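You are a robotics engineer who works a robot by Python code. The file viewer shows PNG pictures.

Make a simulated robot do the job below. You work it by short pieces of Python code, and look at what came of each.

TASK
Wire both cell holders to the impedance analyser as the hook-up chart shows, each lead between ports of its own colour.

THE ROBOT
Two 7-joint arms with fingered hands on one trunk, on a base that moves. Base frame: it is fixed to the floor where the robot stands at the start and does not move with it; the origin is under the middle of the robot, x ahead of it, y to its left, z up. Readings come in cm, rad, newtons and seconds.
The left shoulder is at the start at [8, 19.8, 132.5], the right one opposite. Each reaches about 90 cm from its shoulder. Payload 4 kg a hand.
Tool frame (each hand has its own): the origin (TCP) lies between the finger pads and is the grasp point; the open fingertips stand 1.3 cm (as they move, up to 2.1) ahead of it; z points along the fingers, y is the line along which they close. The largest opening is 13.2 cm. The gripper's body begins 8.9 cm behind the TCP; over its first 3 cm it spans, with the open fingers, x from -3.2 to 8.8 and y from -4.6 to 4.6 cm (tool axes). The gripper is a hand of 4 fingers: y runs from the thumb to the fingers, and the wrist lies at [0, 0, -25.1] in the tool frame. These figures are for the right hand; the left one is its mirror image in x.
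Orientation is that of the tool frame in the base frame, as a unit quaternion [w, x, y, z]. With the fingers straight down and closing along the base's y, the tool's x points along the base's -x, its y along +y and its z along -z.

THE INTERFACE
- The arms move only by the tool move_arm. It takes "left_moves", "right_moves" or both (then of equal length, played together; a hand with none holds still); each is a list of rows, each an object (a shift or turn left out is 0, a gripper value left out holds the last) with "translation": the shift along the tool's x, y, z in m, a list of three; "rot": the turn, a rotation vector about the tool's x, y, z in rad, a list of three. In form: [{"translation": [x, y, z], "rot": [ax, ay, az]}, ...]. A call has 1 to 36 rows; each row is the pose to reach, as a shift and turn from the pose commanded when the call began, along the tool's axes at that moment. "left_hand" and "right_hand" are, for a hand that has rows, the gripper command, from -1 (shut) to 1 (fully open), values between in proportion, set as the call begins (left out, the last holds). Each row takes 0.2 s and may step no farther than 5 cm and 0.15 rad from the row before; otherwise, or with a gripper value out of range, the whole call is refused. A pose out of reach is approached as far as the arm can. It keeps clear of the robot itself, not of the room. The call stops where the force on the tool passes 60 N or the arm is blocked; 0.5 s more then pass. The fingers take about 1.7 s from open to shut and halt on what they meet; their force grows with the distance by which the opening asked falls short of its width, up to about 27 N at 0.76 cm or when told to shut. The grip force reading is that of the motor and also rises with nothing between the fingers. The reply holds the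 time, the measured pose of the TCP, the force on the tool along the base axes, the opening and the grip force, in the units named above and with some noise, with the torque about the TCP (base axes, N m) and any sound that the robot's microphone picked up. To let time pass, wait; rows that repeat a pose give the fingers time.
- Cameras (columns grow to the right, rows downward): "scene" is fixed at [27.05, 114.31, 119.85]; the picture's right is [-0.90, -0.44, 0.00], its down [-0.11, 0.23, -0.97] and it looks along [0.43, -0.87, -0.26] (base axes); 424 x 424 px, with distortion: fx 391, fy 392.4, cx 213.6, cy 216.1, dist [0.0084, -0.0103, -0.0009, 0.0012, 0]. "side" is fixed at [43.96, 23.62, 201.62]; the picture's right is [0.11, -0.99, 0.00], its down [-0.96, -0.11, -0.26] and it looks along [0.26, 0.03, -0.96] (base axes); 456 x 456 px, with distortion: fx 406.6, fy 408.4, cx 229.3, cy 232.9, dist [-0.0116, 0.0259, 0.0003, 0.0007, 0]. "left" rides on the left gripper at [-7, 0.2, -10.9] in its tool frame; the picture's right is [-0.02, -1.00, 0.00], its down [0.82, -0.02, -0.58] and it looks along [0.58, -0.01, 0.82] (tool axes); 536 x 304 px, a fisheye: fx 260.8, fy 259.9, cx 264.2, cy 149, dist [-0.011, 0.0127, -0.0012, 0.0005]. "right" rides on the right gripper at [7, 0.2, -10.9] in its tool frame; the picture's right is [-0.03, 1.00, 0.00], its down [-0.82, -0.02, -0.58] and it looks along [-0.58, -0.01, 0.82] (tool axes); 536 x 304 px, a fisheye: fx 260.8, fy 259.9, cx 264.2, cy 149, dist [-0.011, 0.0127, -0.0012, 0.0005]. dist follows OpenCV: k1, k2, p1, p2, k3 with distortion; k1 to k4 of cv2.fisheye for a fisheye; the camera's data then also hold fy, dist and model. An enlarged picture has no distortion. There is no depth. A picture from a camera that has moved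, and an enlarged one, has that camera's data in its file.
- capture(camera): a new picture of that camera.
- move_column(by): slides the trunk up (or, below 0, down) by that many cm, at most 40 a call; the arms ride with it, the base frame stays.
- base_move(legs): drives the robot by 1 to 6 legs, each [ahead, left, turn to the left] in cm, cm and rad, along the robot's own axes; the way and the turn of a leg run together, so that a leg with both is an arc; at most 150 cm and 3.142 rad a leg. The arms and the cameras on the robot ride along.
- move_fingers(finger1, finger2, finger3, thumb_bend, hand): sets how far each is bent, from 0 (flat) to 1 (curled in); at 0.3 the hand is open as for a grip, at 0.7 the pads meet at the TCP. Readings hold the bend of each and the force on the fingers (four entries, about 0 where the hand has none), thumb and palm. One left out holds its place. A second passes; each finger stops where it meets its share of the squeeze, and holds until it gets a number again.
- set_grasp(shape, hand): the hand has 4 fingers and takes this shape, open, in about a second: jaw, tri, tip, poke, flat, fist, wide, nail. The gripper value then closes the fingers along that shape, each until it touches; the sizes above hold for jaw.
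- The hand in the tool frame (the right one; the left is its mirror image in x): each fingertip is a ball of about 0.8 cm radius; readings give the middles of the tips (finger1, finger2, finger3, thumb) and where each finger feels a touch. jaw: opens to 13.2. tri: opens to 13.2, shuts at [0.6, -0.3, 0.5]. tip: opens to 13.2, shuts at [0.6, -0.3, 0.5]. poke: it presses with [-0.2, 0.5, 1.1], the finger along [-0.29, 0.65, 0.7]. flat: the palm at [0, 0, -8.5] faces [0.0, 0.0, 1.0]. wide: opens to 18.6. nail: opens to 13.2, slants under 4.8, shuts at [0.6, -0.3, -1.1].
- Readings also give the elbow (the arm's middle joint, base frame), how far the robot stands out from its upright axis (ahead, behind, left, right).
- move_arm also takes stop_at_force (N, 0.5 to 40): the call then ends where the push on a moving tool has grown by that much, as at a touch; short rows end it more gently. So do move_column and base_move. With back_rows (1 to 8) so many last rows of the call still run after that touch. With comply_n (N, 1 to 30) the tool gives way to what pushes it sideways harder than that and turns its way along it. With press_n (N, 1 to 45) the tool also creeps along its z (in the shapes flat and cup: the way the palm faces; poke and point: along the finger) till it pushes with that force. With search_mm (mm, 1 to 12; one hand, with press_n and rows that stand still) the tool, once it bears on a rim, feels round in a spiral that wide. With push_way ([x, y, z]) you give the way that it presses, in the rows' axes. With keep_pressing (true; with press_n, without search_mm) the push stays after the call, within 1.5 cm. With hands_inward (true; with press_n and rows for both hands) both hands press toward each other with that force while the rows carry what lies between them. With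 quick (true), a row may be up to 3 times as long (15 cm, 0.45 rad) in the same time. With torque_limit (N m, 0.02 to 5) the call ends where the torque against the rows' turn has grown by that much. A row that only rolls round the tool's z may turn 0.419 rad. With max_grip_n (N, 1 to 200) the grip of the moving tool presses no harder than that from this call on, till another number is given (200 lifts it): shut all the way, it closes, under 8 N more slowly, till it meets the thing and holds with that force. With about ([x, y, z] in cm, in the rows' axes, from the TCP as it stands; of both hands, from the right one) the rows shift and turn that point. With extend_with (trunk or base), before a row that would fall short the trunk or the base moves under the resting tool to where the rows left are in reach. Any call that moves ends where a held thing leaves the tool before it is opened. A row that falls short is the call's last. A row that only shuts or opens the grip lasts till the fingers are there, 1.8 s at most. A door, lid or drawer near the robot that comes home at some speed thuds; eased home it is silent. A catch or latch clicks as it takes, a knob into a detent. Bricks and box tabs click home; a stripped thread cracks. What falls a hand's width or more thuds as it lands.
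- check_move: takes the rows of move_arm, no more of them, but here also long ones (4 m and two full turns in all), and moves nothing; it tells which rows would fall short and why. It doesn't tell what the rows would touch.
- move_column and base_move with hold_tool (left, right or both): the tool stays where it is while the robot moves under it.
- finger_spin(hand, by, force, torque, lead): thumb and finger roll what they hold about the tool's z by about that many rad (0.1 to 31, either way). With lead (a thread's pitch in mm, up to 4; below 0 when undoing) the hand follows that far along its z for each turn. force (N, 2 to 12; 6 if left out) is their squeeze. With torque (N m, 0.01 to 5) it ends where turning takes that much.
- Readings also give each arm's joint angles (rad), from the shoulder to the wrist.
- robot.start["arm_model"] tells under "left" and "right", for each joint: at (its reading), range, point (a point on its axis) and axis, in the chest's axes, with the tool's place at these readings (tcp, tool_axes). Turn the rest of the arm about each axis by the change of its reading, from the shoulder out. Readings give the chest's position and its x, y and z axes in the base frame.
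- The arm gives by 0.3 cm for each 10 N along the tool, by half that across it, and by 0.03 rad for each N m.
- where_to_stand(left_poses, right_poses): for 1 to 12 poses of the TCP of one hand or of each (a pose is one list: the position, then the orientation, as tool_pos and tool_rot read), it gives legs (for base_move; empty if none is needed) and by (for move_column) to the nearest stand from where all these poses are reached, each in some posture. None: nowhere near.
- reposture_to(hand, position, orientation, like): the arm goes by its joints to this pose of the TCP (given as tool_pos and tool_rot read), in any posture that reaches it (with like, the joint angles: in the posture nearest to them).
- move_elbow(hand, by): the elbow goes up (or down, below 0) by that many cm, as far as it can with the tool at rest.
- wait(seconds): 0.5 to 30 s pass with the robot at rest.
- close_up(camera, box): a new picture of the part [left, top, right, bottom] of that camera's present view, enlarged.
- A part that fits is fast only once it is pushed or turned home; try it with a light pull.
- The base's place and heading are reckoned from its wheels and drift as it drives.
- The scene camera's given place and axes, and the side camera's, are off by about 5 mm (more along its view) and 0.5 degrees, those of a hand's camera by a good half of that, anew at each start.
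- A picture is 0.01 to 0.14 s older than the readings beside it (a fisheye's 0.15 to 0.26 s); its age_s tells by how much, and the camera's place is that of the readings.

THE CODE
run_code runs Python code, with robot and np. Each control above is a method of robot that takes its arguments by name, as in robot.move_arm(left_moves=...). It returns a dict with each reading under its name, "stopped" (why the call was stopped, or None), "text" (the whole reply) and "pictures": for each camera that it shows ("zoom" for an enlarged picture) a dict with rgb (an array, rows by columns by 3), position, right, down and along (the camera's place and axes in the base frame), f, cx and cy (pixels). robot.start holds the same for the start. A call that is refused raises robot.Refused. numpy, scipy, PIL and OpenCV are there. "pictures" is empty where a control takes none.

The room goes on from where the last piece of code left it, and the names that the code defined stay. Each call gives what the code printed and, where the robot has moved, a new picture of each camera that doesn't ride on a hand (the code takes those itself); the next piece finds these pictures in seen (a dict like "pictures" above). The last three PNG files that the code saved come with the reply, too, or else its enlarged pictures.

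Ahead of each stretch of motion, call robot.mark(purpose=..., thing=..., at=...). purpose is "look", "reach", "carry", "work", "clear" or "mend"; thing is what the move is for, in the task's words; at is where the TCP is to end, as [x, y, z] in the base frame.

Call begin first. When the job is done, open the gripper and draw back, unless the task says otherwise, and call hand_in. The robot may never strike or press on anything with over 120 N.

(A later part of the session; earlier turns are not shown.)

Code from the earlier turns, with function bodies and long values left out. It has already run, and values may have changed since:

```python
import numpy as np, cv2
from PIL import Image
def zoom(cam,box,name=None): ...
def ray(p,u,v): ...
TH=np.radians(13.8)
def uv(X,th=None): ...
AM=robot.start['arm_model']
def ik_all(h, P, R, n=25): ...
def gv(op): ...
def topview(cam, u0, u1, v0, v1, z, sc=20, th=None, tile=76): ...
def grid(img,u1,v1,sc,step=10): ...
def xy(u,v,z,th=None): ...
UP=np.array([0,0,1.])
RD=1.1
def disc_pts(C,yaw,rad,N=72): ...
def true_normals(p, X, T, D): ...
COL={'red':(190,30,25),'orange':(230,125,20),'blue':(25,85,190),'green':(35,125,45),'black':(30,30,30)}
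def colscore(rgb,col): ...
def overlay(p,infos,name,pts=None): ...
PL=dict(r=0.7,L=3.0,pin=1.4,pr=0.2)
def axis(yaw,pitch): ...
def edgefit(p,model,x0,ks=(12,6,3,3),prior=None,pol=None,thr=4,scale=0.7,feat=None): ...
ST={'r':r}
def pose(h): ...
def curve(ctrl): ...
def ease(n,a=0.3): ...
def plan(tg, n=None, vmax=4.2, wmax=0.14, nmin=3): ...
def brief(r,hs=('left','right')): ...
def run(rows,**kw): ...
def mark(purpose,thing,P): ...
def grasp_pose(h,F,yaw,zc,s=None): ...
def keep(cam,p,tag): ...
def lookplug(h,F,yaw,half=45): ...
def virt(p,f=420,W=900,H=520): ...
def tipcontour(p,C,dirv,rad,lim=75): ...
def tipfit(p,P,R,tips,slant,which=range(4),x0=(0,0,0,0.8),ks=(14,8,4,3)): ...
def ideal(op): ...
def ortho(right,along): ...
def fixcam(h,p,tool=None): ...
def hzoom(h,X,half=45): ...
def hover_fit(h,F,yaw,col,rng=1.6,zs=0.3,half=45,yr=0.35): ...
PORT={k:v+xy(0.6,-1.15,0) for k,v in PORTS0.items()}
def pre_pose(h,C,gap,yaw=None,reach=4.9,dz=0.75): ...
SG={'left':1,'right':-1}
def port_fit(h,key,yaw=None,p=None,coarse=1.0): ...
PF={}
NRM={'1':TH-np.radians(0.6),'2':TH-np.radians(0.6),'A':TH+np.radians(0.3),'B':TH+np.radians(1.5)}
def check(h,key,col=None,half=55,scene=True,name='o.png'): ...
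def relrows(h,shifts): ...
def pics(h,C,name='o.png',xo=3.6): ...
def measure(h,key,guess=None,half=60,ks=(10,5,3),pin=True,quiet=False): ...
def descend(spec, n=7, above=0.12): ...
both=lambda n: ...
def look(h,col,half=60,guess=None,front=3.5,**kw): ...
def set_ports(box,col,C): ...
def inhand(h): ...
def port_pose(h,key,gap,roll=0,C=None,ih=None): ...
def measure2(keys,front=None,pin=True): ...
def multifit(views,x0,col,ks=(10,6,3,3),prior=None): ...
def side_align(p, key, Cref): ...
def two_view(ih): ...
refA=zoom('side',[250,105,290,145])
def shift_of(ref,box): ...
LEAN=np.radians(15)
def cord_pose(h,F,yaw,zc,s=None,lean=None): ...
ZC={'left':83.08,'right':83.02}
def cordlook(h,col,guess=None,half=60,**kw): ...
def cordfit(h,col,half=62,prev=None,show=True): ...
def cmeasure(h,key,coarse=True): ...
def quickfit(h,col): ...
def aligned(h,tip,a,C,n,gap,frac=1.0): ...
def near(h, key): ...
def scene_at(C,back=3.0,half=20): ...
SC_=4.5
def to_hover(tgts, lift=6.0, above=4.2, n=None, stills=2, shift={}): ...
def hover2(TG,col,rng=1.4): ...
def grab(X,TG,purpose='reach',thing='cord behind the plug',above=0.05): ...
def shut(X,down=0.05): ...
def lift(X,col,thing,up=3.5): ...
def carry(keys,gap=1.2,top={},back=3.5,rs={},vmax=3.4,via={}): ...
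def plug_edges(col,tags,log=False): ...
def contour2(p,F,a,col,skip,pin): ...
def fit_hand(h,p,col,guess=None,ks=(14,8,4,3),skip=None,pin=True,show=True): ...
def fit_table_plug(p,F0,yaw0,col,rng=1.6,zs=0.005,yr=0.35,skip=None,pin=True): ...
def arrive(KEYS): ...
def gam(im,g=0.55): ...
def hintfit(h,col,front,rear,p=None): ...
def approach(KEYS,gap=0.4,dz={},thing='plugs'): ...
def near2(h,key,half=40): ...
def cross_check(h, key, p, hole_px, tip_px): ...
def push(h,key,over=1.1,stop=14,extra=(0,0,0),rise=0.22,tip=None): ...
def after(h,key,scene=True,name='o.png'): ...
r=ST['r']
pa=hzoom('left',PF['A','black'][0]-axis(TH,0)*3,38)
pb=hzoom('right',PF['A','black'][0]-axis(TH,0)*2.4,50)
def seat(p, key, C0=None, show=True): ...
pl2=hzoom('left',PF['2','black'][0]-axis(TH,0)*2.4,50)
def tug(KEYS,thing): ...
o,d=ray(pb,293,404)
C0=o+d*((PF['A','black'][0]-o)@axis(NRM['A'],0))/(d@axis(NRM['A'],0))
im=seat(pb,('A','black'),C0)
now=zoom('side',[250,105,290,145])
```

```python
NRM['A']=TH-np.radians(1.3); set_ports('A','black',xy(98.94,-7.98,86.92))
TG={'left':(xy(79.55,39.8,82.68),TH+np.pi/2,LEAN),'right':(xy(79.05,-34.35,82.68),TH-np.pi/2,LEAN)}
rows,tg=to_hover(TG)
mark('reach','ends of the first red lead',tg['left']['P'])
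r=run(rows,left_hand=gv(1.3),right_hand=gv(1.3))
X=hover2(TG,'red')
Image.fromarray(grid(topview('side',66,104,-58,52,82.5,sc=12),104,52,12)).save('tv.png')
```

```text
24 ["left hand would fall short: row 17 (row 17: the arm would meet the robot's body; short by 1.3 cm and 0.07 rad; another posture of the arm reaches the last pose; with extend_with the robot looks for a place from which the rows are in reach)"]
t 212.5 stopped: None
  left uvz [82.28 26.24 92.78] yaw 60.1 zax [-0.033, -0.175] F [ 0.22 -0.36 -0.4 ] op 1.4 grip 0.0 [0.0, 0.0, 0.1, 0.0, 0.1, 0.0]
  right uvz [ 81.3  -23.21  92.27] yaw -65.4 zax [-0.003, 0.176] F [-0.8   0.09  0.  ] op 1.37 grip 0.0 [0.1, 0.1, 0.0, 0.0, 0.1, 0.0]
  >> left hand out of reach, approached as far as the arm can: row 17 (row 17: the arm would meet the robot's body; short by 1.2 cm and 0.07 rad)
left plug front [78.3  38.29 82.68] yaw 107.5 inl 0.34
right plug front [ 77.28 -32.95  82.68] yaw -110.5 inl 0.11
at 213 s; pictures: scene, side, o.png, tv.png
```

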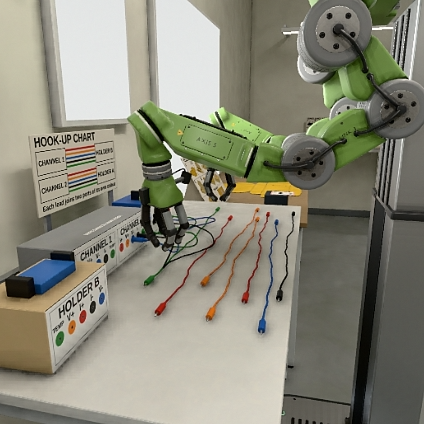

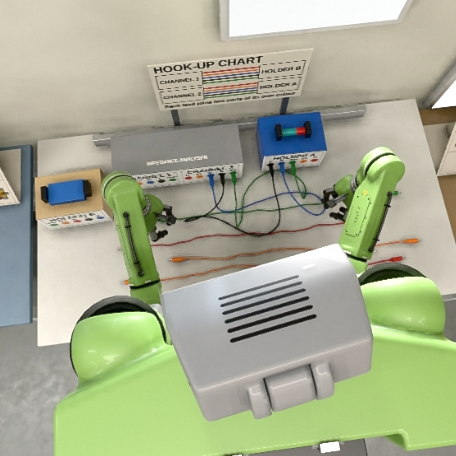

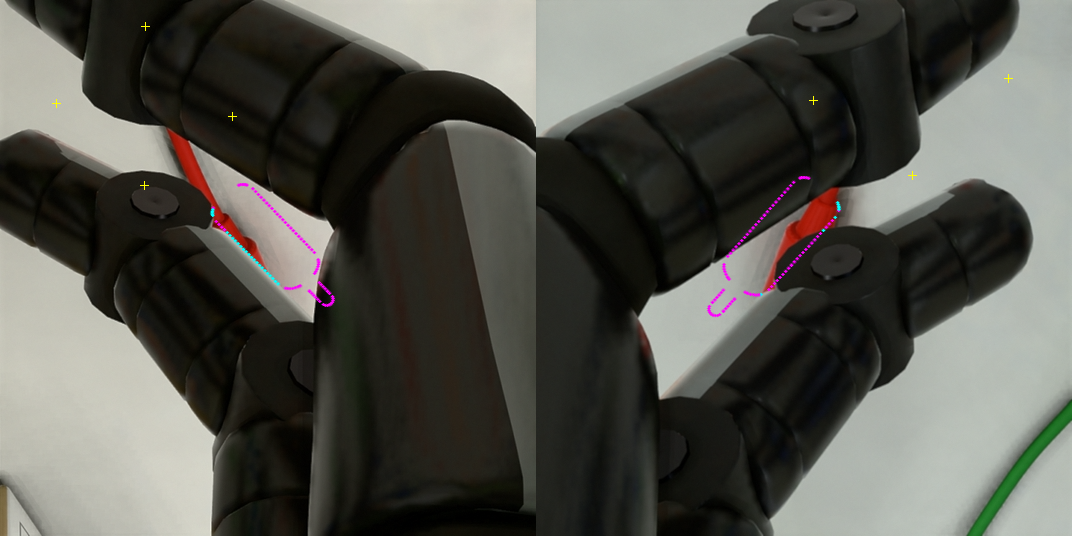

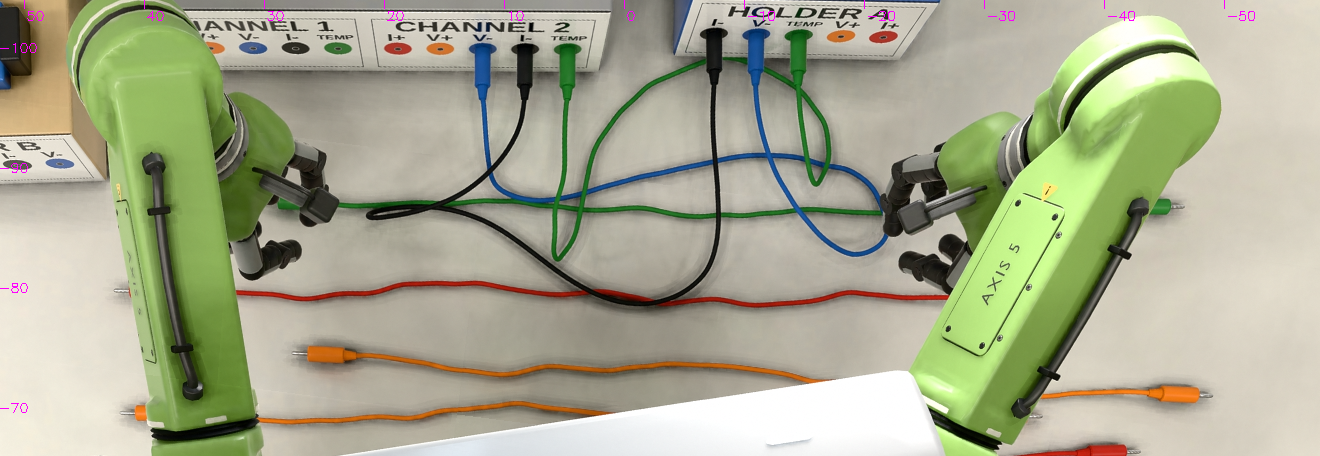

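```python
print(r['left_joint angles'],r['left_elbow'],r['right_joint angles'],r['chest position'])
tg={}
for h,(F,yaw,lean) in TG.items():
    P,R=cord_pose(h,F,yaw,ZC[h]+4.2,lean=lean); tg[h]=dict(P=P,R=R)
rows=plan(tg); print(robot.check_move(**rows)['text'])
def qs(h,P,R,dz=0):
    C=np.array(ST['r']['chest position'])+[0,0,dz]; A=np.array(ST['r']['chest axes']).T
    b=-1 if h=='left' else 1; m=AM[h]; lo,hi=np.array(m['range']).T
    return [np.round(q,2).tolist() for q in ik_all(h,A.T@(P-C),A.T@R,9) if np.sign(q[5])==b and np.all(q>lo) and np.all(q<hi)]
for nm,F in (('red',xy(79.55,39.8,82.68)),('orange',xy(74.3,25.2,82.68))):
  for dz in (0,7):
    print(nm,dz,qs('left',*cord_pose('left',F,TH+np.pi/2,ZC['left']+4.2),dz=dz))
```

```text
[0.12, -0.733, 1.513, 1.121, 1.201, -2.539, 0.452] [45.23, 38.72, 110.96] [0.436, -0.583, 1.368, 1.15, 2.182, 2.686, 1.206] [39.09, 16.98, 132.96]
every row is in reach
left fingertips at the last pose, as now bent (base frame): [[70.9, 50.0, 88.2], [70.2, 53.3, 87.2], [67.4, 52.6, 87.2], [68.1, 49.2, 88.2]]
right fingertips at the last pose, as now bent (base frame): [[84.6, -6.5, 88.2], [85.3, -9.9, 87.3], [82.5, -10.6, 87.3], [81.8, -7.2, 88.2]]
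red 0 [[0.43, -0.59, 1.13, 1.35, 1.34, -2.62, 0.75], [0.43, -0.74, 1.39, 1.13, 1.17, -2.42, 0.56]]
red 7 [[0.43, 0.06, -0.19, 2.03, 1.37, -2.65, 0.78], [0.43, -0.08, 0.07, 1.89, 1.35, -2.62, 0.75], [0.43, -0.21, 0.34, 1.73, 1.29, -2.55, 0.69], [0.43, -0.35, 0.6, 1.55, 1.2, -2.46, 0.6], [0.43, -0.49, 0.87, 1.36, 1.11, -2.33, 0.49], [0.43, -0.61, 1.13, 1.14, 1.02, -2.2, 0.38], [0.43, -0.73, 1.39, 0.89, 0.93, -2.05, 0.27]]
orange 0 [[-0.04, -0.4, 0.34, 2.15, 1.58, -2.84, 1.47], [-0.04, -0.56, 0.6, 1.99, 1.41, -2.67, 1.3], [-0.04, -0.73, 0.87, 1.82, 1.27, -2.5, 1.14], [-0.04, -0.9, 1.13, 1.64, 1.14, -2.34, 0.99], [-0.04, -1.09, 1.39, 1.45, 1.02, -2.17, 0.85]]
orange 7 [[-0.04, -0.18, -0.19, 2.26, 1.16, -2.37, 1.02], [-0.04, -0.32, 0.07, 2.12, 1.14, -2.35, 1.0], [-0.04, -0.46, 0.34, 1.97, 1.11, -2.29, 0.95], [-0.04, -0.61, 0.6, 1.8, 1.05, -2.21, 0.89], [-0.04, -0.77, 0.87, 1.62, 0.98, -2.1, 0.81], [-0.04, -0.92, 1.13, 1.43, 0.91, -1.98, 0.72], [-0.04, -1.07, 1.39, 1.21, 0.85, -1.85, 0.62]]
at 213 s; pictures: scene, side
```

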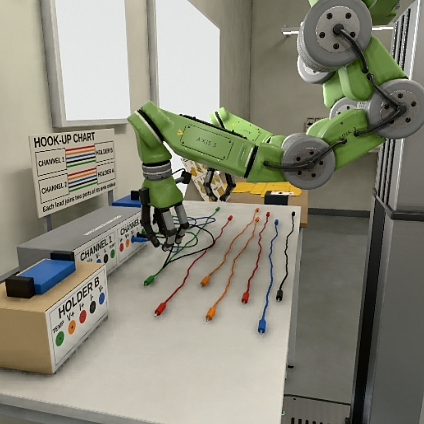

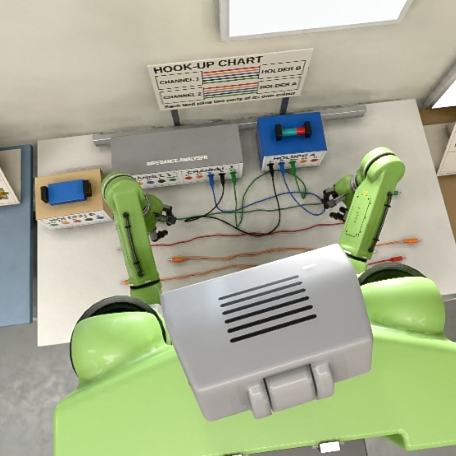

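```python
import inspect
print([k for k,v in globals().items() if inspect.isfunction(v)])
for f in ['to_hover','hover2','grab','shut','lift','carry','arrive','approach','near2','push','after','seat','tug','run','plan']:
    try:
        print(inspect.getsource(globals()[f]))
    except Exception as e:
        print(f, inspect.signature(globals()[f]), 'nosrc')
print(type(rows), {k:len(v) for k,v in rows.items()} if isinstance(rows,dict) else len(rows))
Image.fromarray(grid(topview('side',50,104,-58,62,82.5,sc=10),104,62,10)).save('tv.png')
```

```text
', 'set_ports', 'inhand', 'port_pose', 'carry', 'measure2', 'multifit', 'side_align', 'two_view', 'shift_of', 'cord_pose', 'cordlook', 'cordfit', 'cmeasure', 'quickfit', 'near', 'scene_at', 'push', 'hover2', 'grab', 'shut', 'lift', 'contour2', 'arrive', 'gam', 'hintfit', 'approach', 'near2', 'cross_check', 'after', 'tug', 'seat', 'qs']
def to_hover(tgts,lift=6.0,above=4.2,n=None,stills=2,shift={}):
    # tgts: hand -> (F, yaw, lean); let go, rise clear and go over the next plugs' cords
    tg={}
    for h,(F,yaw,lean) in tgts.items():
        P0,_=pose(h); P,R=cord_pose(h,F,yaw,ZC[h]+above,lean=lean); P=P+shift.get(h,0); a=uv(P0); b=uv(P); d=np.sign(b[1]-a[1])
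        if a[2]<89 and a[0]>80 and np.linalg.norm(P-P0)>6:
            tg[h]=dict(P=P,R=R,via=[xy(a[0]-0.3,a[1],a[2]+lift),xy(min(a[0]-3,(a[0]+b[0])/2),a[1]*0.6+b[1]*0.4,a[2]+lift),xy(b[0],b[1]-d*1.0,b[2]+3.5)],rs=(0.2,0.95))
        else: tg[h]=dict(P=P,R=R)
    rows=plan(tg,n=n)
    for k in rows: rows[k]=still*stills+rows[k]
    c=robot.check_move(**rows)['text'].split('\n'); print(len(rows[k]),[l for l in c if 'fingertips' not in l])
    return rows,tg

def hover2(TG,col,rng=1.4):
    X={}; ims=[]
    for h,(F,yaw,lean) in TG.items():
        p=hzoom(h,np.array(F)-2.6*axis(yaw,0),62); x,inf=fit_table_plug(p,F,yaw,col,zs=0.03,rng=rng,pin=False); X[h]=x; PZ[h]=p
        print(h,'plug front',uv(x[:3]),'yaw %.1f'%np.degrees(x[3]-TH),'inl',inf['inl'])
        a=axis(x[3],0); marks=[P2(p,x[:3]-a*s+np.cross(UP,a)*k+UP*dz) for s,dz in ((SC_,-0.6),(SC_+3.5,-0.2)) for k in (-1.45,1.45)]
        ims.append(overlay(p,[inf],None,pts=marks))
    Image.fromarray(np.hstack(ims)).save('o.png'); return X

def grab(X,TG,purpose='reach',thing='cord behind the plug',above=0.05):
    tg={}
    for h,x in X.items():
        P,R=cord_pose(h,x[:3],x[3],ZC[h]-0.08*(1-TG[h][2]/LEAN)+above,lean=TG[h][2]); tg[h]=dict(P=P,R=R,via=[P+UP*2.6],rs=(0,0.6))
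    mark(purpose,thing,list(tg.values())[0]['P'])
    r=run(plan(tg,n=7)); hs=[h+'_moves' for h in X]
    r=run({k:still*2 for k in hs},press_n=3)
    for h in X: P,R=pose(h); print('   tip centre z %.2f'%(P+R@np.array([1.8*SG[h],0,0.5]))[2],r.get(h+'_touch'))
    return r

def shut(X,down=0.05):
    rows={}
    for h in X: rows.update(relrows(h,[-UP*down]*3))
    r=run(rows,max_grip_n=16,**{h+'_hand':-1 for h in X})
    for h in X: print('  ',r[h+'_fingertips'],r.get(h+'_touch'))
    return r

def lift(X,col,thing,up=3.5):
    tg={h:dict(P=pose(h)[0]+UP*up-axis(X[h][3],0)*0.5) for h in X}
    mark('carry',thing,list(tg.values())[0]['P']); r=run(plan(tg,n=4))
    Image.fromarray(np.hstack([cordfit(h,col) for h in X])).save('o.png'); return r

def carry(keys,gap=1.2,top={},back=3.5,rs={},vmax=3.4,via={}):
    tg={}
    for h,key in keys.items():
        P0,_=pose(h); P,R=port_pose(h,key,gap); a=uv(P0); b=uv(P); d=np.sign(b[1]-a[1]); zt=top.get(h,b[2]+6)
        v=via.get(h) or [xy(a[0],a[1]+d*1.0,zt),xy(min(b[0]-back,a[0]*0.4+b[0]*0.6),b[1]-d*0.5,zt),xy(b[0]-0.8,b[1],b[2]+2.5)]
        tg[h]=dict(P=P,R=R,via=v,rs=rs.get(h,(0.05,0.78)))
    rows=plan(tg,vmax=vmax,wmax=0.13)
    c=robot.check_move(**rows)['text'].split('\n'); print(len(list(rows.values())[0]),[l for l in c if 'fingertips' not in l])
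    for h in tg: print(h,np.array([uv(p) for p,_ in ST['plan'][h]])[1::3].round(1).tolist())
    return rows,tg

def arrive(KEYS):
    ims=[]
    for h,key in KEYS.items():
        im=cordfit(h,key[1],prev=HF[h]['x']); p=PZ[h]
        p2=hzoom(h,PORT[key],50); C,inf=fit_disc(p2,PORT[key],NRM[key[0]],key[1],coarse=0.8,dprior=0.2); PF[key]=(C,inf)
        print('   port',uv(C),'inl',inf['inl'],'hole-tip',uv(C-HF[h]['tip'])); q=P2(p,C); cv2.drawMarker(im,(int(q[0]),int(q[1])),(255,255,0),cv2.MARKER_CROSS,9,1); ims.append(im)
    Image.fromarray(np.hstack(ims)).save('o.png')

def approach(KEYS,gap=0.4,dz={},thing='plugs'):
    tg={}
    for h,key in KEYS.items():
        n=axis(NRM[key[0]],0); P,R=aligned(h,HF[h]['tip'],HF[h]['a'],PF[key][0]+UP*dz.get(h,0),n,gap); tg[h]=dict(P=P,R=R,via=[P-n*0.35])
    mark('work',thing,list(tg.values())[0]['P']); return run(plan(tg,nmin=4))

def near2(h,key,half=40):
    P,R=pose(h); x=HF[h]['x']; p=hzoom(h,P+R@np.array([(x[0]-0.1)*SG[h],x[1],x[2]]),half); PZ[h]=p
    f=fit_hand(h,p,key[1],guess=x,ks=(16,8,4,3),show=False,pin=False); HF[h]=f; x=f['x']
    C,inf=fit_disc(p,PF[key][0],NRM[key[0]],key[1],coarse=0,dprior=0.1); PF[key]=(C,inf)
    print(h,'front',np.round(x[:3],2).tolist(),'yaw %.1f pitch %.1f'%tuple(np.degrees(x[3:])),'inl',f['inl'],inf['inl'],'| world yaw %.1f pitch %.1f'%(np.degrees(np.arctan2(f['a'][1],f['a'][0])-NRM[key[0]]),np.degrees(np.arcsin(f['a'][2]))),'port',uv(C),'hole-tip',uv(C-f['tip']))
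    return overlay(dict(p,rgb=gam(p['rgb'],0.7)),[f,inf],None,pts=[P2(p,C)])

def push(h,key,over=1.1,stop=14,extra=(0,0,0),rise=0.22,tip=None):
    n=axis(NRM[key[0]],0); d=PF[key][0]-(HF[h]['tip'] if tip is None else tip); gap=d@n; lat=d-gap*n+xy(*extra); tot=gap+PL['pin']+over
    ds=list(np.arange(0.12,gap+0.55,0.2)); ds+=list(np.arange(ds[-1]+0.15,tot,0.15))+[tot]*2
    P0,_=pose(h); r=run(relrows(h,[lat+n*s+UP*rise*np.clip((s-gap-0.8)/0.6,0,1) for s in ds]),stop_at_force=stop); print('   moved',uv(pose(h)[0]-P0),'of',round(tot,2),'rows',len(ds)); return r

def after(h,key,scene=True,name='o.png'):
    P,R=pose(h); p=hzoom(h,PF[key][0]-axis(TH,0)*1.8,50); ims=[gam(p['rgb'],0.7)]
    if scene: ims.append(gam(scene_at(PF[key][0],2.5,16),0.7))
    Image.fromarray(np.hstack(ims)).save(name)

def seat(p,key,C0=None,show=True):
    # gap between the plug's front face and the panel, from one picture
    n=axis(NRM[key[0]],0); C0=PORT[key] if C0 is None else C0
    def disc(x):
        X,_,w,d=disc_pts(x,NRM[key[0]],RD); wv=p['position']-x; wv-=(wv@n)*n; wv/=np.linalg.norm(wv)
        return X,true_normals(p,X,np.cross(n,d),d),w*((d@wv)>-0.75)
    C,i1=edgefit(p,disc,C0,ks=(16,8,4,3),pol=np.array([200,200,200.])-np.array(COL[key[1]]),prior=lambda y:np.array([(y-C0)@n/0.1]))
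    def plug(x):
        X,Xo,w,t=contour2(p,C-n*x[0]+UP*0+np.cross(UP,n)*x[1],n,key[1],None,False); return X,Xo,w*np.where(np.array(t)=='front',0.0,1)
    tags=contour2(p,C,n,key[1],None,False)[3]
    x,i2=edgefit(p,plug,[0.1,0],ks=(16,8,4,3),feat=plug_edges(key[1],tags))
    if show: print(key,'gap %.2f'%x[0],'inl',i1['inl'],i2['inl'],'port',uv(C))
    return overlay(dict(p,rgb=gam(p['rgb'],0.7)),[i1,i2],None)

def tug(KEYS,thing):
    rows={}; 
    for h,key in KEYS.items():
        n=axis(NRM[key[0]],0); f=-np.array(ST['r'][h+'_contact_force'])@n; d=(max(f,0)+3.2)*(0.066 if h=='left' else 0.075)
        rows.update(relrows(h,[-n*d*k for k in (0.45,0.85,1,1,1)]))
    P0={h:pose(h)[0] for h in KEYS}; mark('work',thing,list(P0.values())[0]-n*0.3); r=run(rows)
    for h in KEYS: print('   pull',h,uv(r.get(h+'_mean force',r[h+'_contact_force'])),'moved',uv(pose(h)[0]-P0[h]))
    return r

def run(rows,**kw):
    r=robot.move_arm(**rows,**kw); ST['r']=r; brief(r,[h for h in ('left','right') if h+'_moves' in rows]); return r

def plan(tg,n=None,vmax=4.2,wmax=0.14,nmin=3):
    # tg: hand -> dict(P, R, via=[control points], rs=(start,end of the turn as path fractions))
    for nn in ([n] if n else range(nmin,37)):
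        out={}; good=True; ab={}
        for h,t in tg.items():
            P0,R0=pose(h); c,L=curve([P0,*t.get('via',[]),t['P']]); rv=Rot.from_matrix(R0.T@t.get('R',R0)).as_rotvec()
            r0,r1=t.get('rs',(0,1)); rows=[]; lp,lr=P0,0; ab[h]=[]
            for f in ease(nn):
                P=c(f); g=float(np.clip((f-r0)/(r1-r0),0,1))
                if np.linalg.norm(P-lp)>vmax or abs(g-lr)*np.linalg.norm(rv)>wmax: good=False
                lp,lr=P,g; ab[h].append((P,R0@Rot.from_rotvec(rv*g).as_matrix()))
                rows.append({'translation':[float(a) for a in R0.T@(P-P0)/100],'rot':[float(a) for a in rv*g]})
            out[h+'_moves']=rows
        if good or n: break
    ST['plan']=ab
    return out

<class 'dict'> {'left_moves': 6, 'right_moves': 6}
at 213 s; pictures: tv.png
```

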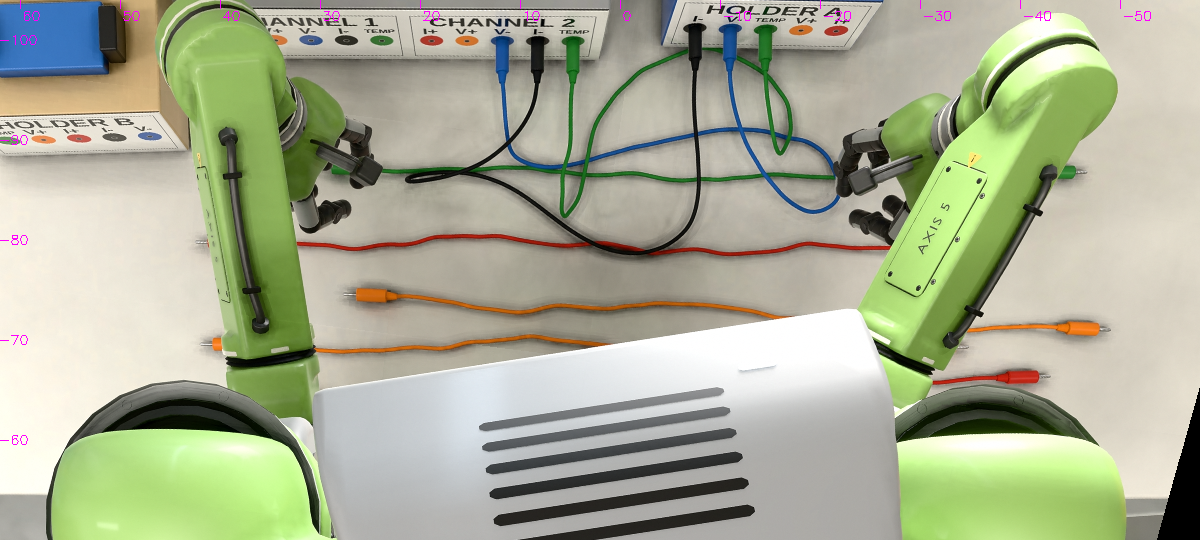

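```python
print(PL, SC_, SG)
print(robot.check_move(**rows)['text'])
```

```text
{'r': 0.63, 'L': 2.88, 'pin': 1.41, 'pr': 0.17} 4.5 {'left': 1, 'right': -1}
every row is in reach
left fingertips at the last pose, as now bent (base frame): [[70.9, 50.0, 88.2], [70.2, 53.3, 87.2], [67.4, 52.6, 87.2], [68.1, 49.2, 88.2]]
right fingertips at the last pose, as now bent (base frame): [[84.6, -6.5, 88.2], [85.3, -9.9, 87.3], [82.5, -10.6, 87.3], [81.8, -7.2, 88.2]]
at 213 s; pictures: scene, side
```

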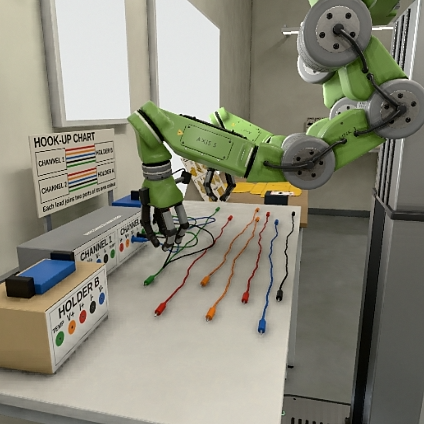

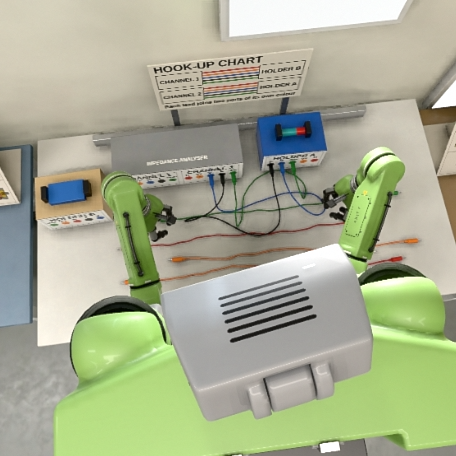

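```python
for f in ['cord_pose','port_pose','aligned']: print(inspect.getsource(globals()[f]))
mark('reach','red lead',tg['left']['P']); r=run(rows)
X=hover2(TG,'red'); print(r['left joints'], r['right joints'], r['trunk travel left'] if 'trunk travel left' in r else [k for k in r if 'trunk' in k])
```

```text
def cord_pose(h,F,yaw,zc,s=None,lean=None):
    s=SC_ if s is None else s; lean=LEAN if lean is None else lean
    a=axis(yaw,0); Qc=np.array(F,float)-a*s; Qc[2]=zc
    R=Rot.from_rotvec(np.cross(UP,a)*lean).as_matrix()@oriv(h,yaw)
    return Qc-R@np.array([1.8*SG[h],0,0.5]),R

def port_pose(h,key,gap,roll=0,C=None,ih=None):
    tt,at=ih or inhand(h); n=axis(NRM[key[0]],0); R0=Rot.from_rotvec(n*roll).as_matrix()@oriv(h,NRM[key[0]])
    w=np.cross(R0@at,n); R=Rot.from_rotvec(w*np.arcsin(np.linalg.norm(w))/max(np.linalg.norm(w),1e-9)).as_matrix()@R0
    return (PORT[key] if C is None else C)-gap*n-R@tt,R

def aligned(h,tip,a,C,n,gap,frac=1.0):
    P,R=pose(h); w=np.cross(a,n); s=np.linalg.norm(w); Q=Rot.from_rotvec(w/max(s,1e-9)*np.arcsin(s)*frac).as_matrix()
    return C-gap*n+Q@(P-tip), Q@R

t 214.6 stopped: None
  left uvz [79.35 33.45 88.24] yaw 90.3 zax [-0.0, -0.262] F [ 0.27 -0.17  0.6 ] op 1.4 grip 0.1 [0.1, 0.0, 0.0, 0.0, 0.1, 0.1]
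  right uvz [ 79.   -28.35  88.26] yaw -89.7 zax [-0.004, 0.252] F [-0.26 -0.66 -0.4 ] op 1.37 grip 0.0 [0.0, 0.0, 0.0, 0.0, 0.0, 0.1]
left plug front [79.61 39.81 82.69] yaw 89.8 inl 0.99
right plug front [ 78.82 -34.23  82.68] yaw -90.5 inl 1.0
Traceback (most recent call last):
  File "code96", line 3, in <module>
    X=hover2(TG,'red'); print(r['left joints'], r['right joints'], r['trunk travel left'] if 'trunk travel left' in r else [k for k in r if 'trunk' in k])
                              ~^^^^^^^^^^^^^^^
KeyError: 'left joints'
at 215 s; pictures: scene, side, o.png
```

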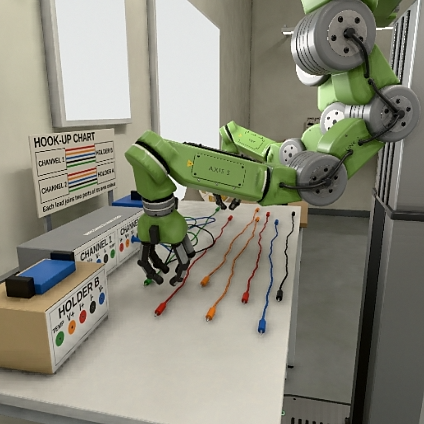

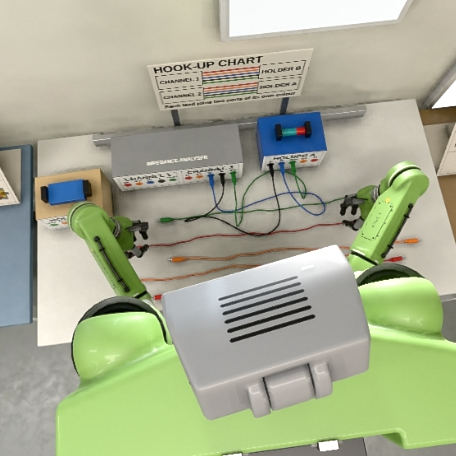

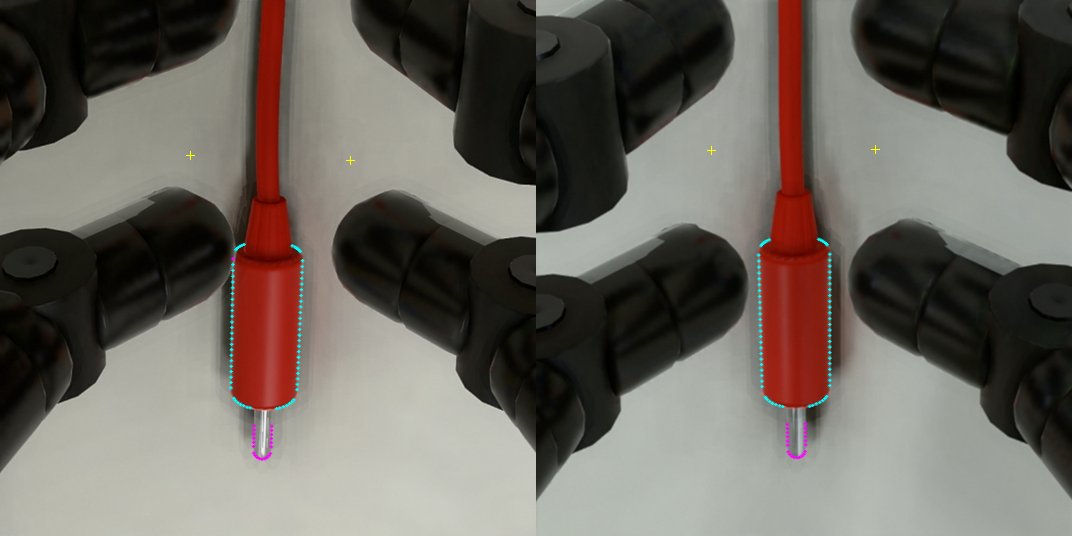

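```python
print([k for k in r if k not in ('text','pictures')])
r=grab(X,TG,thing='red lead'); r=shut(X)
ims=[]
for h in X:
    P,R=pose(h); ims.append(gam(hzoom(h,P+R@np.array([4.0*SG[h],0,1.0]),60)['rgb'],0.8))
Image.fromarray(np.hstack(ims)).save('o.png')
```

```text
['stopped', 't', 'left_tool_pos', 'left_tool_rot', 'left_contact_force', 'left_ft_torque', 'left_opening', 'left_gripper_force', 'left_shape', 'left_bend', 'left_finger forces', 'left_fingertips', 'left_joint angles', 'left_elbow', 'right_tool_pos', 'right_tool_rot', 'right_contact_force', 'right_ft_torque', 'right_opening', 'right_gripper_force', 'right_shape', 'right_bend', 'right_finger forces', 'right_fingertips', 'right_joint angles', 'right_elbow', "left joints allow a turn about the tool's z of", "right joints allow a turn about the tool's z of", 'trunk travel left (down, up)', 'robot x, y, heading', 'stands out', 'chest position', 'chest axes']
t 216.4 stopped: None
  left uvz [79.61 33.71 84.02] yaw 89.8 zax [-0.004, -0.26] F [0.34 0.95 0.4 ] op 1.4 grip 0.1 [0.1, 0.0, 0.0, 0.0, 0.0, 0.0]
  right uvz [ 78.92 -28.04  84.03] yaw -90.8 zax [0.006, 0.255] F [-1.09 -0.25  0.8 ] op 1.38 grip 0.1 [0.1, 0.1, 0.4, 0.0, 0.0, 0.0]
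t 217.1 stopped: None
  left uvz [79.68 33.65 83.98] yaw 89.7 zax [-0.002, -0.258] F [0.05 0.61 2.8 ] op 1.4 grip 0.0 [0.0, 0.8, 2.4, 0.1, 0.0, 0.0]
  right uvz [ 78.9  -28.01  84.  ] yaw -90.8 zax [0.006, 0.258] F [ 0.2  -1.28  3.1 ] op 1.4 grip 0.1 [0.0, 1.9, 1.6, 0.1, 0.0, 0.1]
   tip centre z 83.03 [None, [2.25, 1.29, 1.43], [2.31, -1.3, 1.4], None]
   tip centre z 83.05 [None, [-2.36, 1.28, 1.43], [-2.31, -1.33, 1.45], None]
t 218.8 stopped: None
  left uvz [79.68 33.66 83.93] yaw 89.7 zax [-0.002, -0.255] F [-1.16 -0.13  5.  ] op 0.03 grip 16.1 [0.0, 5.5, 8.1, 0.0, 0.1, 0.0]
  right uvz [ 79.17 -28.03  83.99] yaw -90.6 zax [0.007, 0.254] F [ 2.55 -0.94  6.7 ] op 0.02 grip 16.3 [0.1, 9.4, 0.1, 0.0, 0.0, 0.0]
   [[-1.84, 0.51, 0.58], [1.81, 0.48, 0.44], [1.79, -0.54, 0.4], [-1.9, -0.41, 0.69]] [None, [2.16, 0.05, 0.56], [2.26, -0.17, 0.86], None]
   [[1.77, 0.61, 0.68], [-1.85, 0.58, 0.64], [-1.76, -0.54, 0.47], [1.73, -0.41, 0.58]] [None, [-2.27, 0.32, 1.1], None, None]
at 220 s; pictures: scene, side, o.png
```

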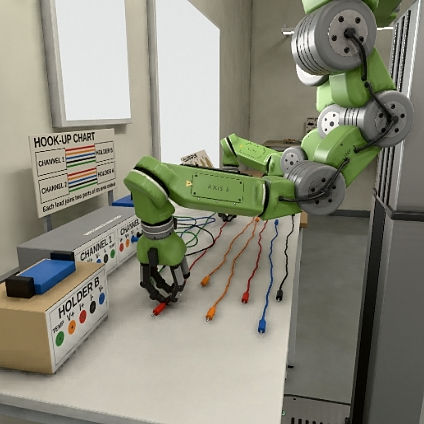

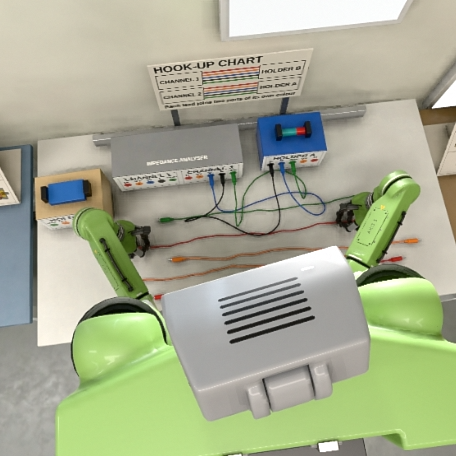

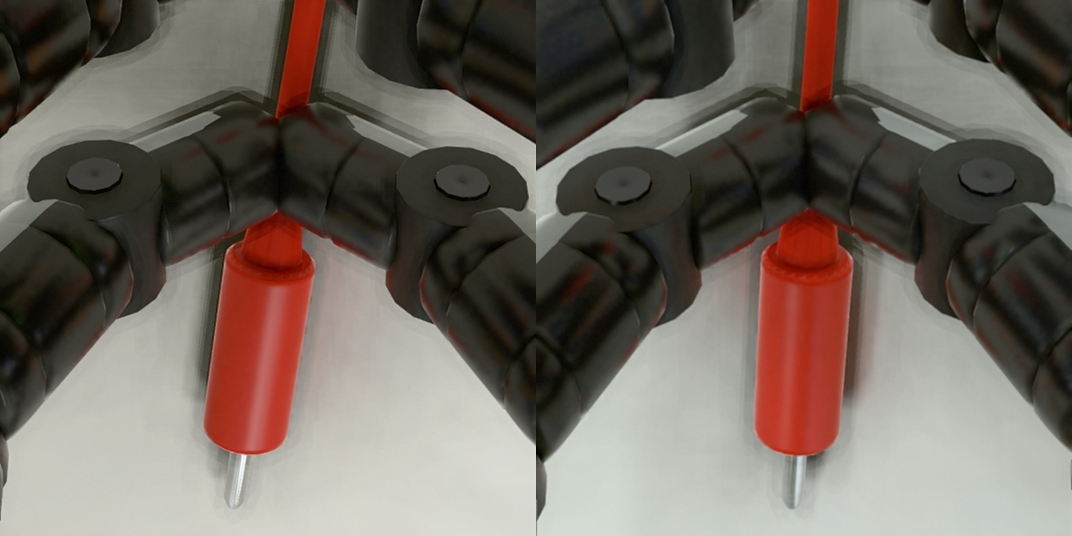

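```python
r=lift(X,'red','red lead')
print(r['left_joint angles'],r['right_joint angles'],r['trunk travel left (down, up)'],r['left_elbow'])
KEYS={'left':('2','red'),'right':('A','red')}
print({k:uv(PORT[k]) for k in KEYS.values()})
rows,tg=carry(KEYS,top={'left':91,'right':91})
for h in tg: print(h,uv(tg[h]['P']),np.round(uv(tg[h]['R'][:,2]),2))
```

```text
t 222.1 stopped: None
  left uvz [79.62 33.24 87.07] yaw 89.8 zax [-0.002, -0.258] F [-0.22  0.36 -0.5 ] op 0.03 grip 15.8 [0.0, 4.6, 0.0, 0.1, 0.0, 0.1]
  right uvz [ 79.12 -27.45  87.26] yaw -90.7 zax [0.004, 0.264] F [-0.22 -0.46 -0.6 ] op 0.02 grip 16.3 [0.0, 0.0, 0.1, 0.0, 0.0, 0.0]
left in hand: front [6.3, 0.5, 0.49] yaw 8.3 pitch 3.9 z at pinch 0.80 inl 0.93 | world yaw 81.4 pitch -10.9 tip [80.34 40.56 84.71]
right in hand: front [6.36, -0.39, 0.22] yaw -7.1 pitch 8.5 z at pinch 0.90 inl 0.99 | world yaw -97.8 pitch -6.7 tip [ 78.46 -34.91  85.21]
[0.417, -0.696, 1.3, 1.206, 1.206, -2.457, 0.611] [0.627, -0.49, 1.197, 1.122, 2.311, 2.602, 1.531] [-73.7, 10.3] [43.7, 39.22, 107.68]
{('2', 'red'): array([97.82, 17.25, 86.82]), ('A', 'red'): array([ 98.63, -21.58,  86.92])}
25 ['every row is in reach']
left [[79.6, 33.1, 87.4], [79.9, 32.1, 89.0], [80.8, 29.1, 90.6], [82.2, 25.5, 91.0], [83.6, 22.0, 91.0], [85.3, 18.6, 90.9], [87.9, 17.0, 89.8], [88.8, 16.9, 88.1]]
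right [[79.1, -27.4, 87.5], [79.3, -27.0, 88.7], [80.4, -25.8, 90.5], [82.5, -24.3, 91.0], [84.7, -22.9, 91.0], [87.2, -22.0, 90.8], [89.1, -21.8, 89.5], [89.7, -21.8, 88.3]]
left [88.95 16.93 87.74] [-0.07 -0.   -1.  ]
right [ 89.76 -21.77  88.08] [-0.15 -0.01 -0.99]
at 225 s; pictures: scene, side, o.png
```

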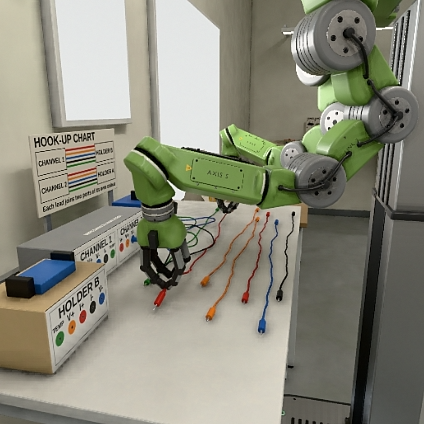

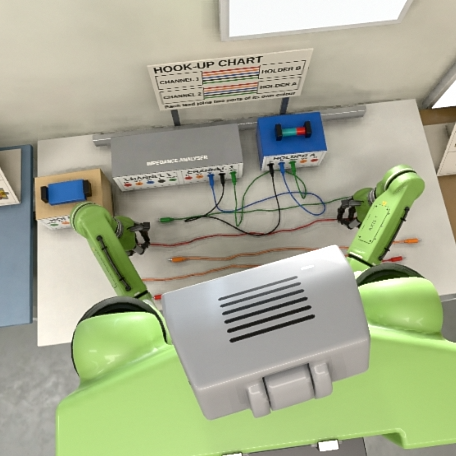

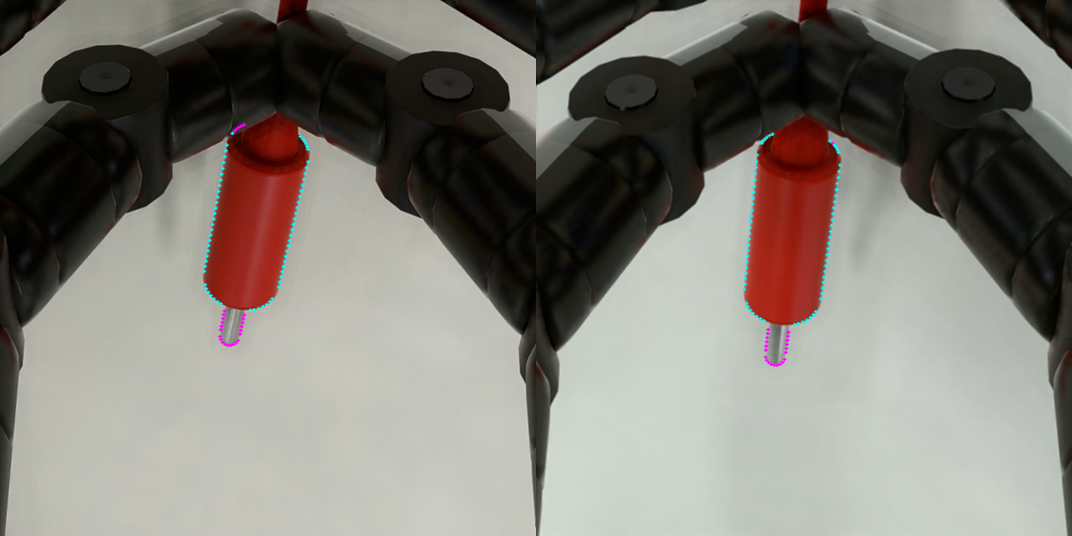

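```python
mark('carry','red lead',tg['left']['P']); r=run(rows)
arrive(KEYS)
```

```text
t 231.0 stopped: None
  left uvz [89.   16.82 88.03] yaw 7.5 zax [-0.064, -0.004] F [0.34 0.12 0.1 ] op 0.03 grip 6.7 [0.0, 0.1, 0.0, 0.0, 0.0, 0.1]
  right uvz [ 89.67 -21.92  87.97] yaw 5.6 zax [-0.145, -0.012] F [ 0.24  0.15 -1.  ] op 0.02 grip 15.5 [0.0, 0.1, 0.1, 0.0, 0.1, 0.0]
left in hand: front [6.33, 0.22, 2.11] yaw 2.8 pitch -16.9 z at pinch 0.73 inl 0.81 | world yaw 4.7 pitch -20.6 tip [96.47 17.52 85.02]
   port [97.93 17.33 86.86] inl 1.0 hole-tip [ 1.46 -0.19  1.84]
right in hand: front [6.38, -0.61, 1.13] yaw -8.0 pitch -1.5 z at pinch 1.01 inl 0.81 | world yaw -2.6 pitch -9.8 tip [ 97.24 -21.98  85.68]
   port [ 98.77 -21.7   86.73] inl 1.0 hole-tip [1.53 0.28 1.05]
at 235 s; pictures: scene, side, o.png
```

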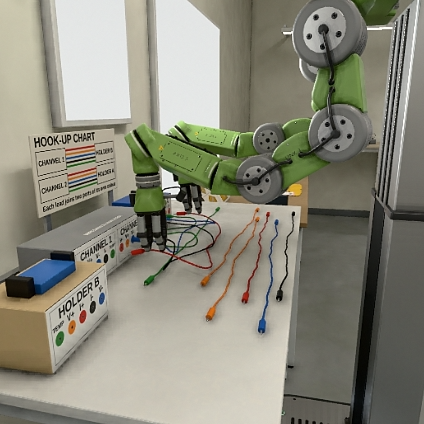

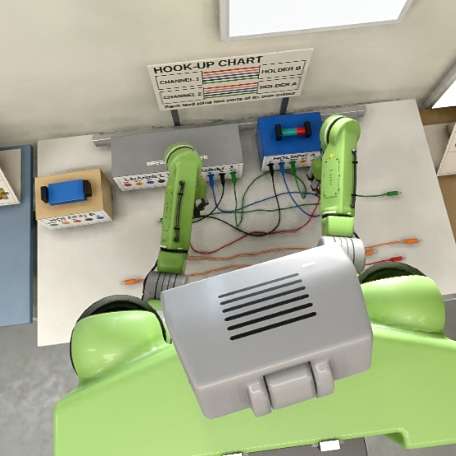

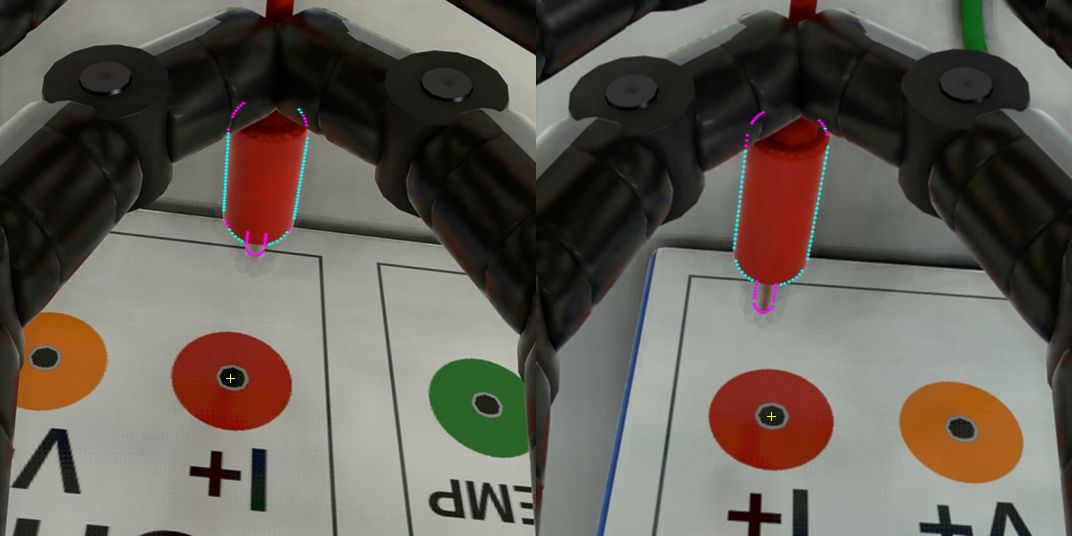

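```python
r=approach(KEYS,0.5,thing='red lead')
Image.fromarray(np.hstack([near2(h,k) for h,k in KEYS.items()])).save('o.png')
Image.fromarray(gam(scene_at(PF[KEYS['left']][0],2.5,16),0.7)).save('s.png')
```

```text
t 236.8 stopped: None
  left uvz [89.28 17.42 86.99] yaw 2.7 zax [0.285, -0.014] F [-0.78  0.19 -0.4 ] op 0.03 grip 7.5 [0.0, 0.0, 0.0, 0.0, 0.1, 0.0]
  right uvz [ 90.45 -21.68  87.77] yaw 6.8 zax [0.023, -0.009] F [ 0.58  0.27 -0.4 ] op 0.02 grip 16.3 [0.0, 0.0, 0.0, 0.0, 0.1, 0.0]
left front [5.96, 0.21, 1.78] yaw 3.1 pitch -10.6 inl 0.76 0.82 | world yaw -0.1 pitch 5.9 port [97.87 17.36 86.96] hole-tip [ 0.96 -0.07 -0.17]
right front [6.29, -0.6, 1.09] yaw -8.1 pitch -2.3 inl 0.78 0.93 | world yaw 0.0 pitch -0.9 port [ 98.85 -21.59  86.83] hole-tip [ 0.65 -0.02  0.02]
at 240 s; pictures: scene, side, o.png, s.png
```

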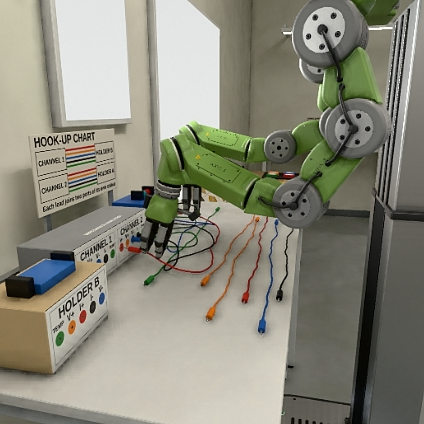

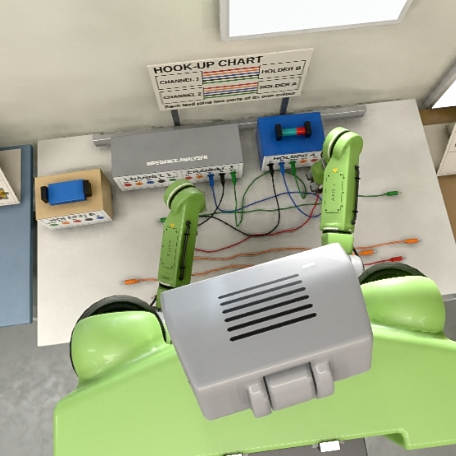

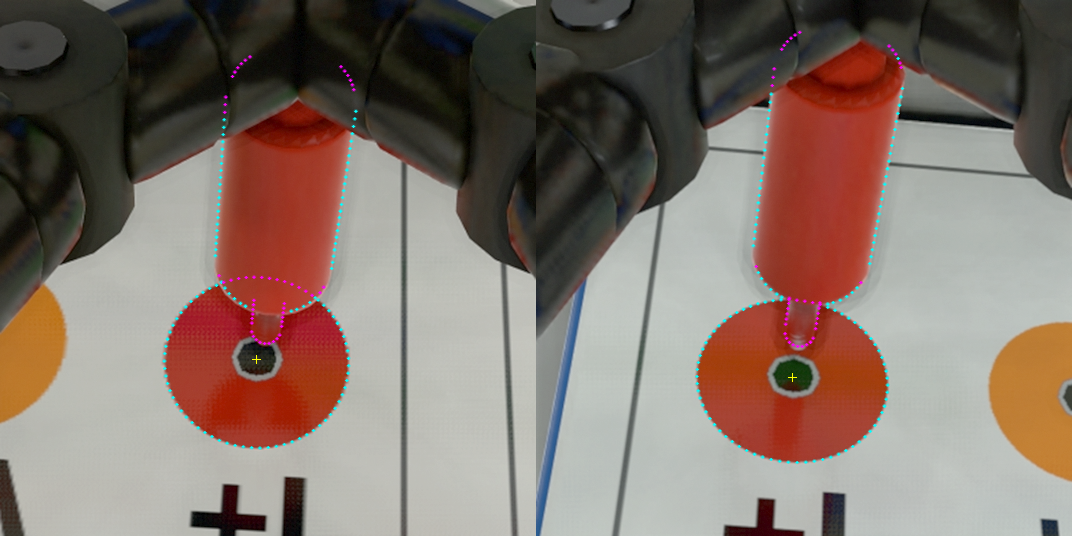

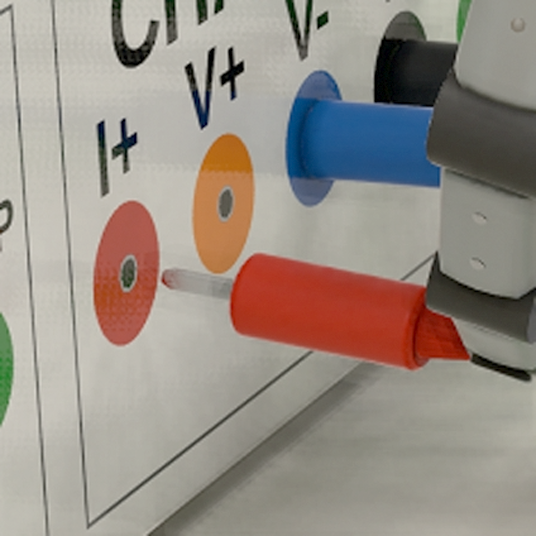

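```python
key=KEYS['left']; mark('work','red lead',pose('left')[0]+axis(TH,0)*2.5)
r=push('left',key,over=1.3,stop=17,tip=PF[key][0]-xy(0.75,-0.06,0.02),rise=0.3); after('left',key)
```

```text
t 244.0 stopped: stopped in row 16 (left hand): the force on the tool changed by as much as was asked; the commanded pose now lies on the row's line, as far along as the tool got
  left uvz [90.82 17.33 87.08] yaw 2.5 zax [0.281, -0.012] F [-7.18  0.12  1.6 ] op 0.03 grip 15.6 [0.0, 0.0, 0.0, 0.1, 0.1, 0.0]
  >> stopped in row 16 (left hand): the force on the tool changed by as much as was asked; the commanded pose now lies on the row's line, as far along as the tool got
   moved [ 1.54 -0.09  0.09] of 3.46 rows 23
at 245 s; pictures: scene, side, o.png
```

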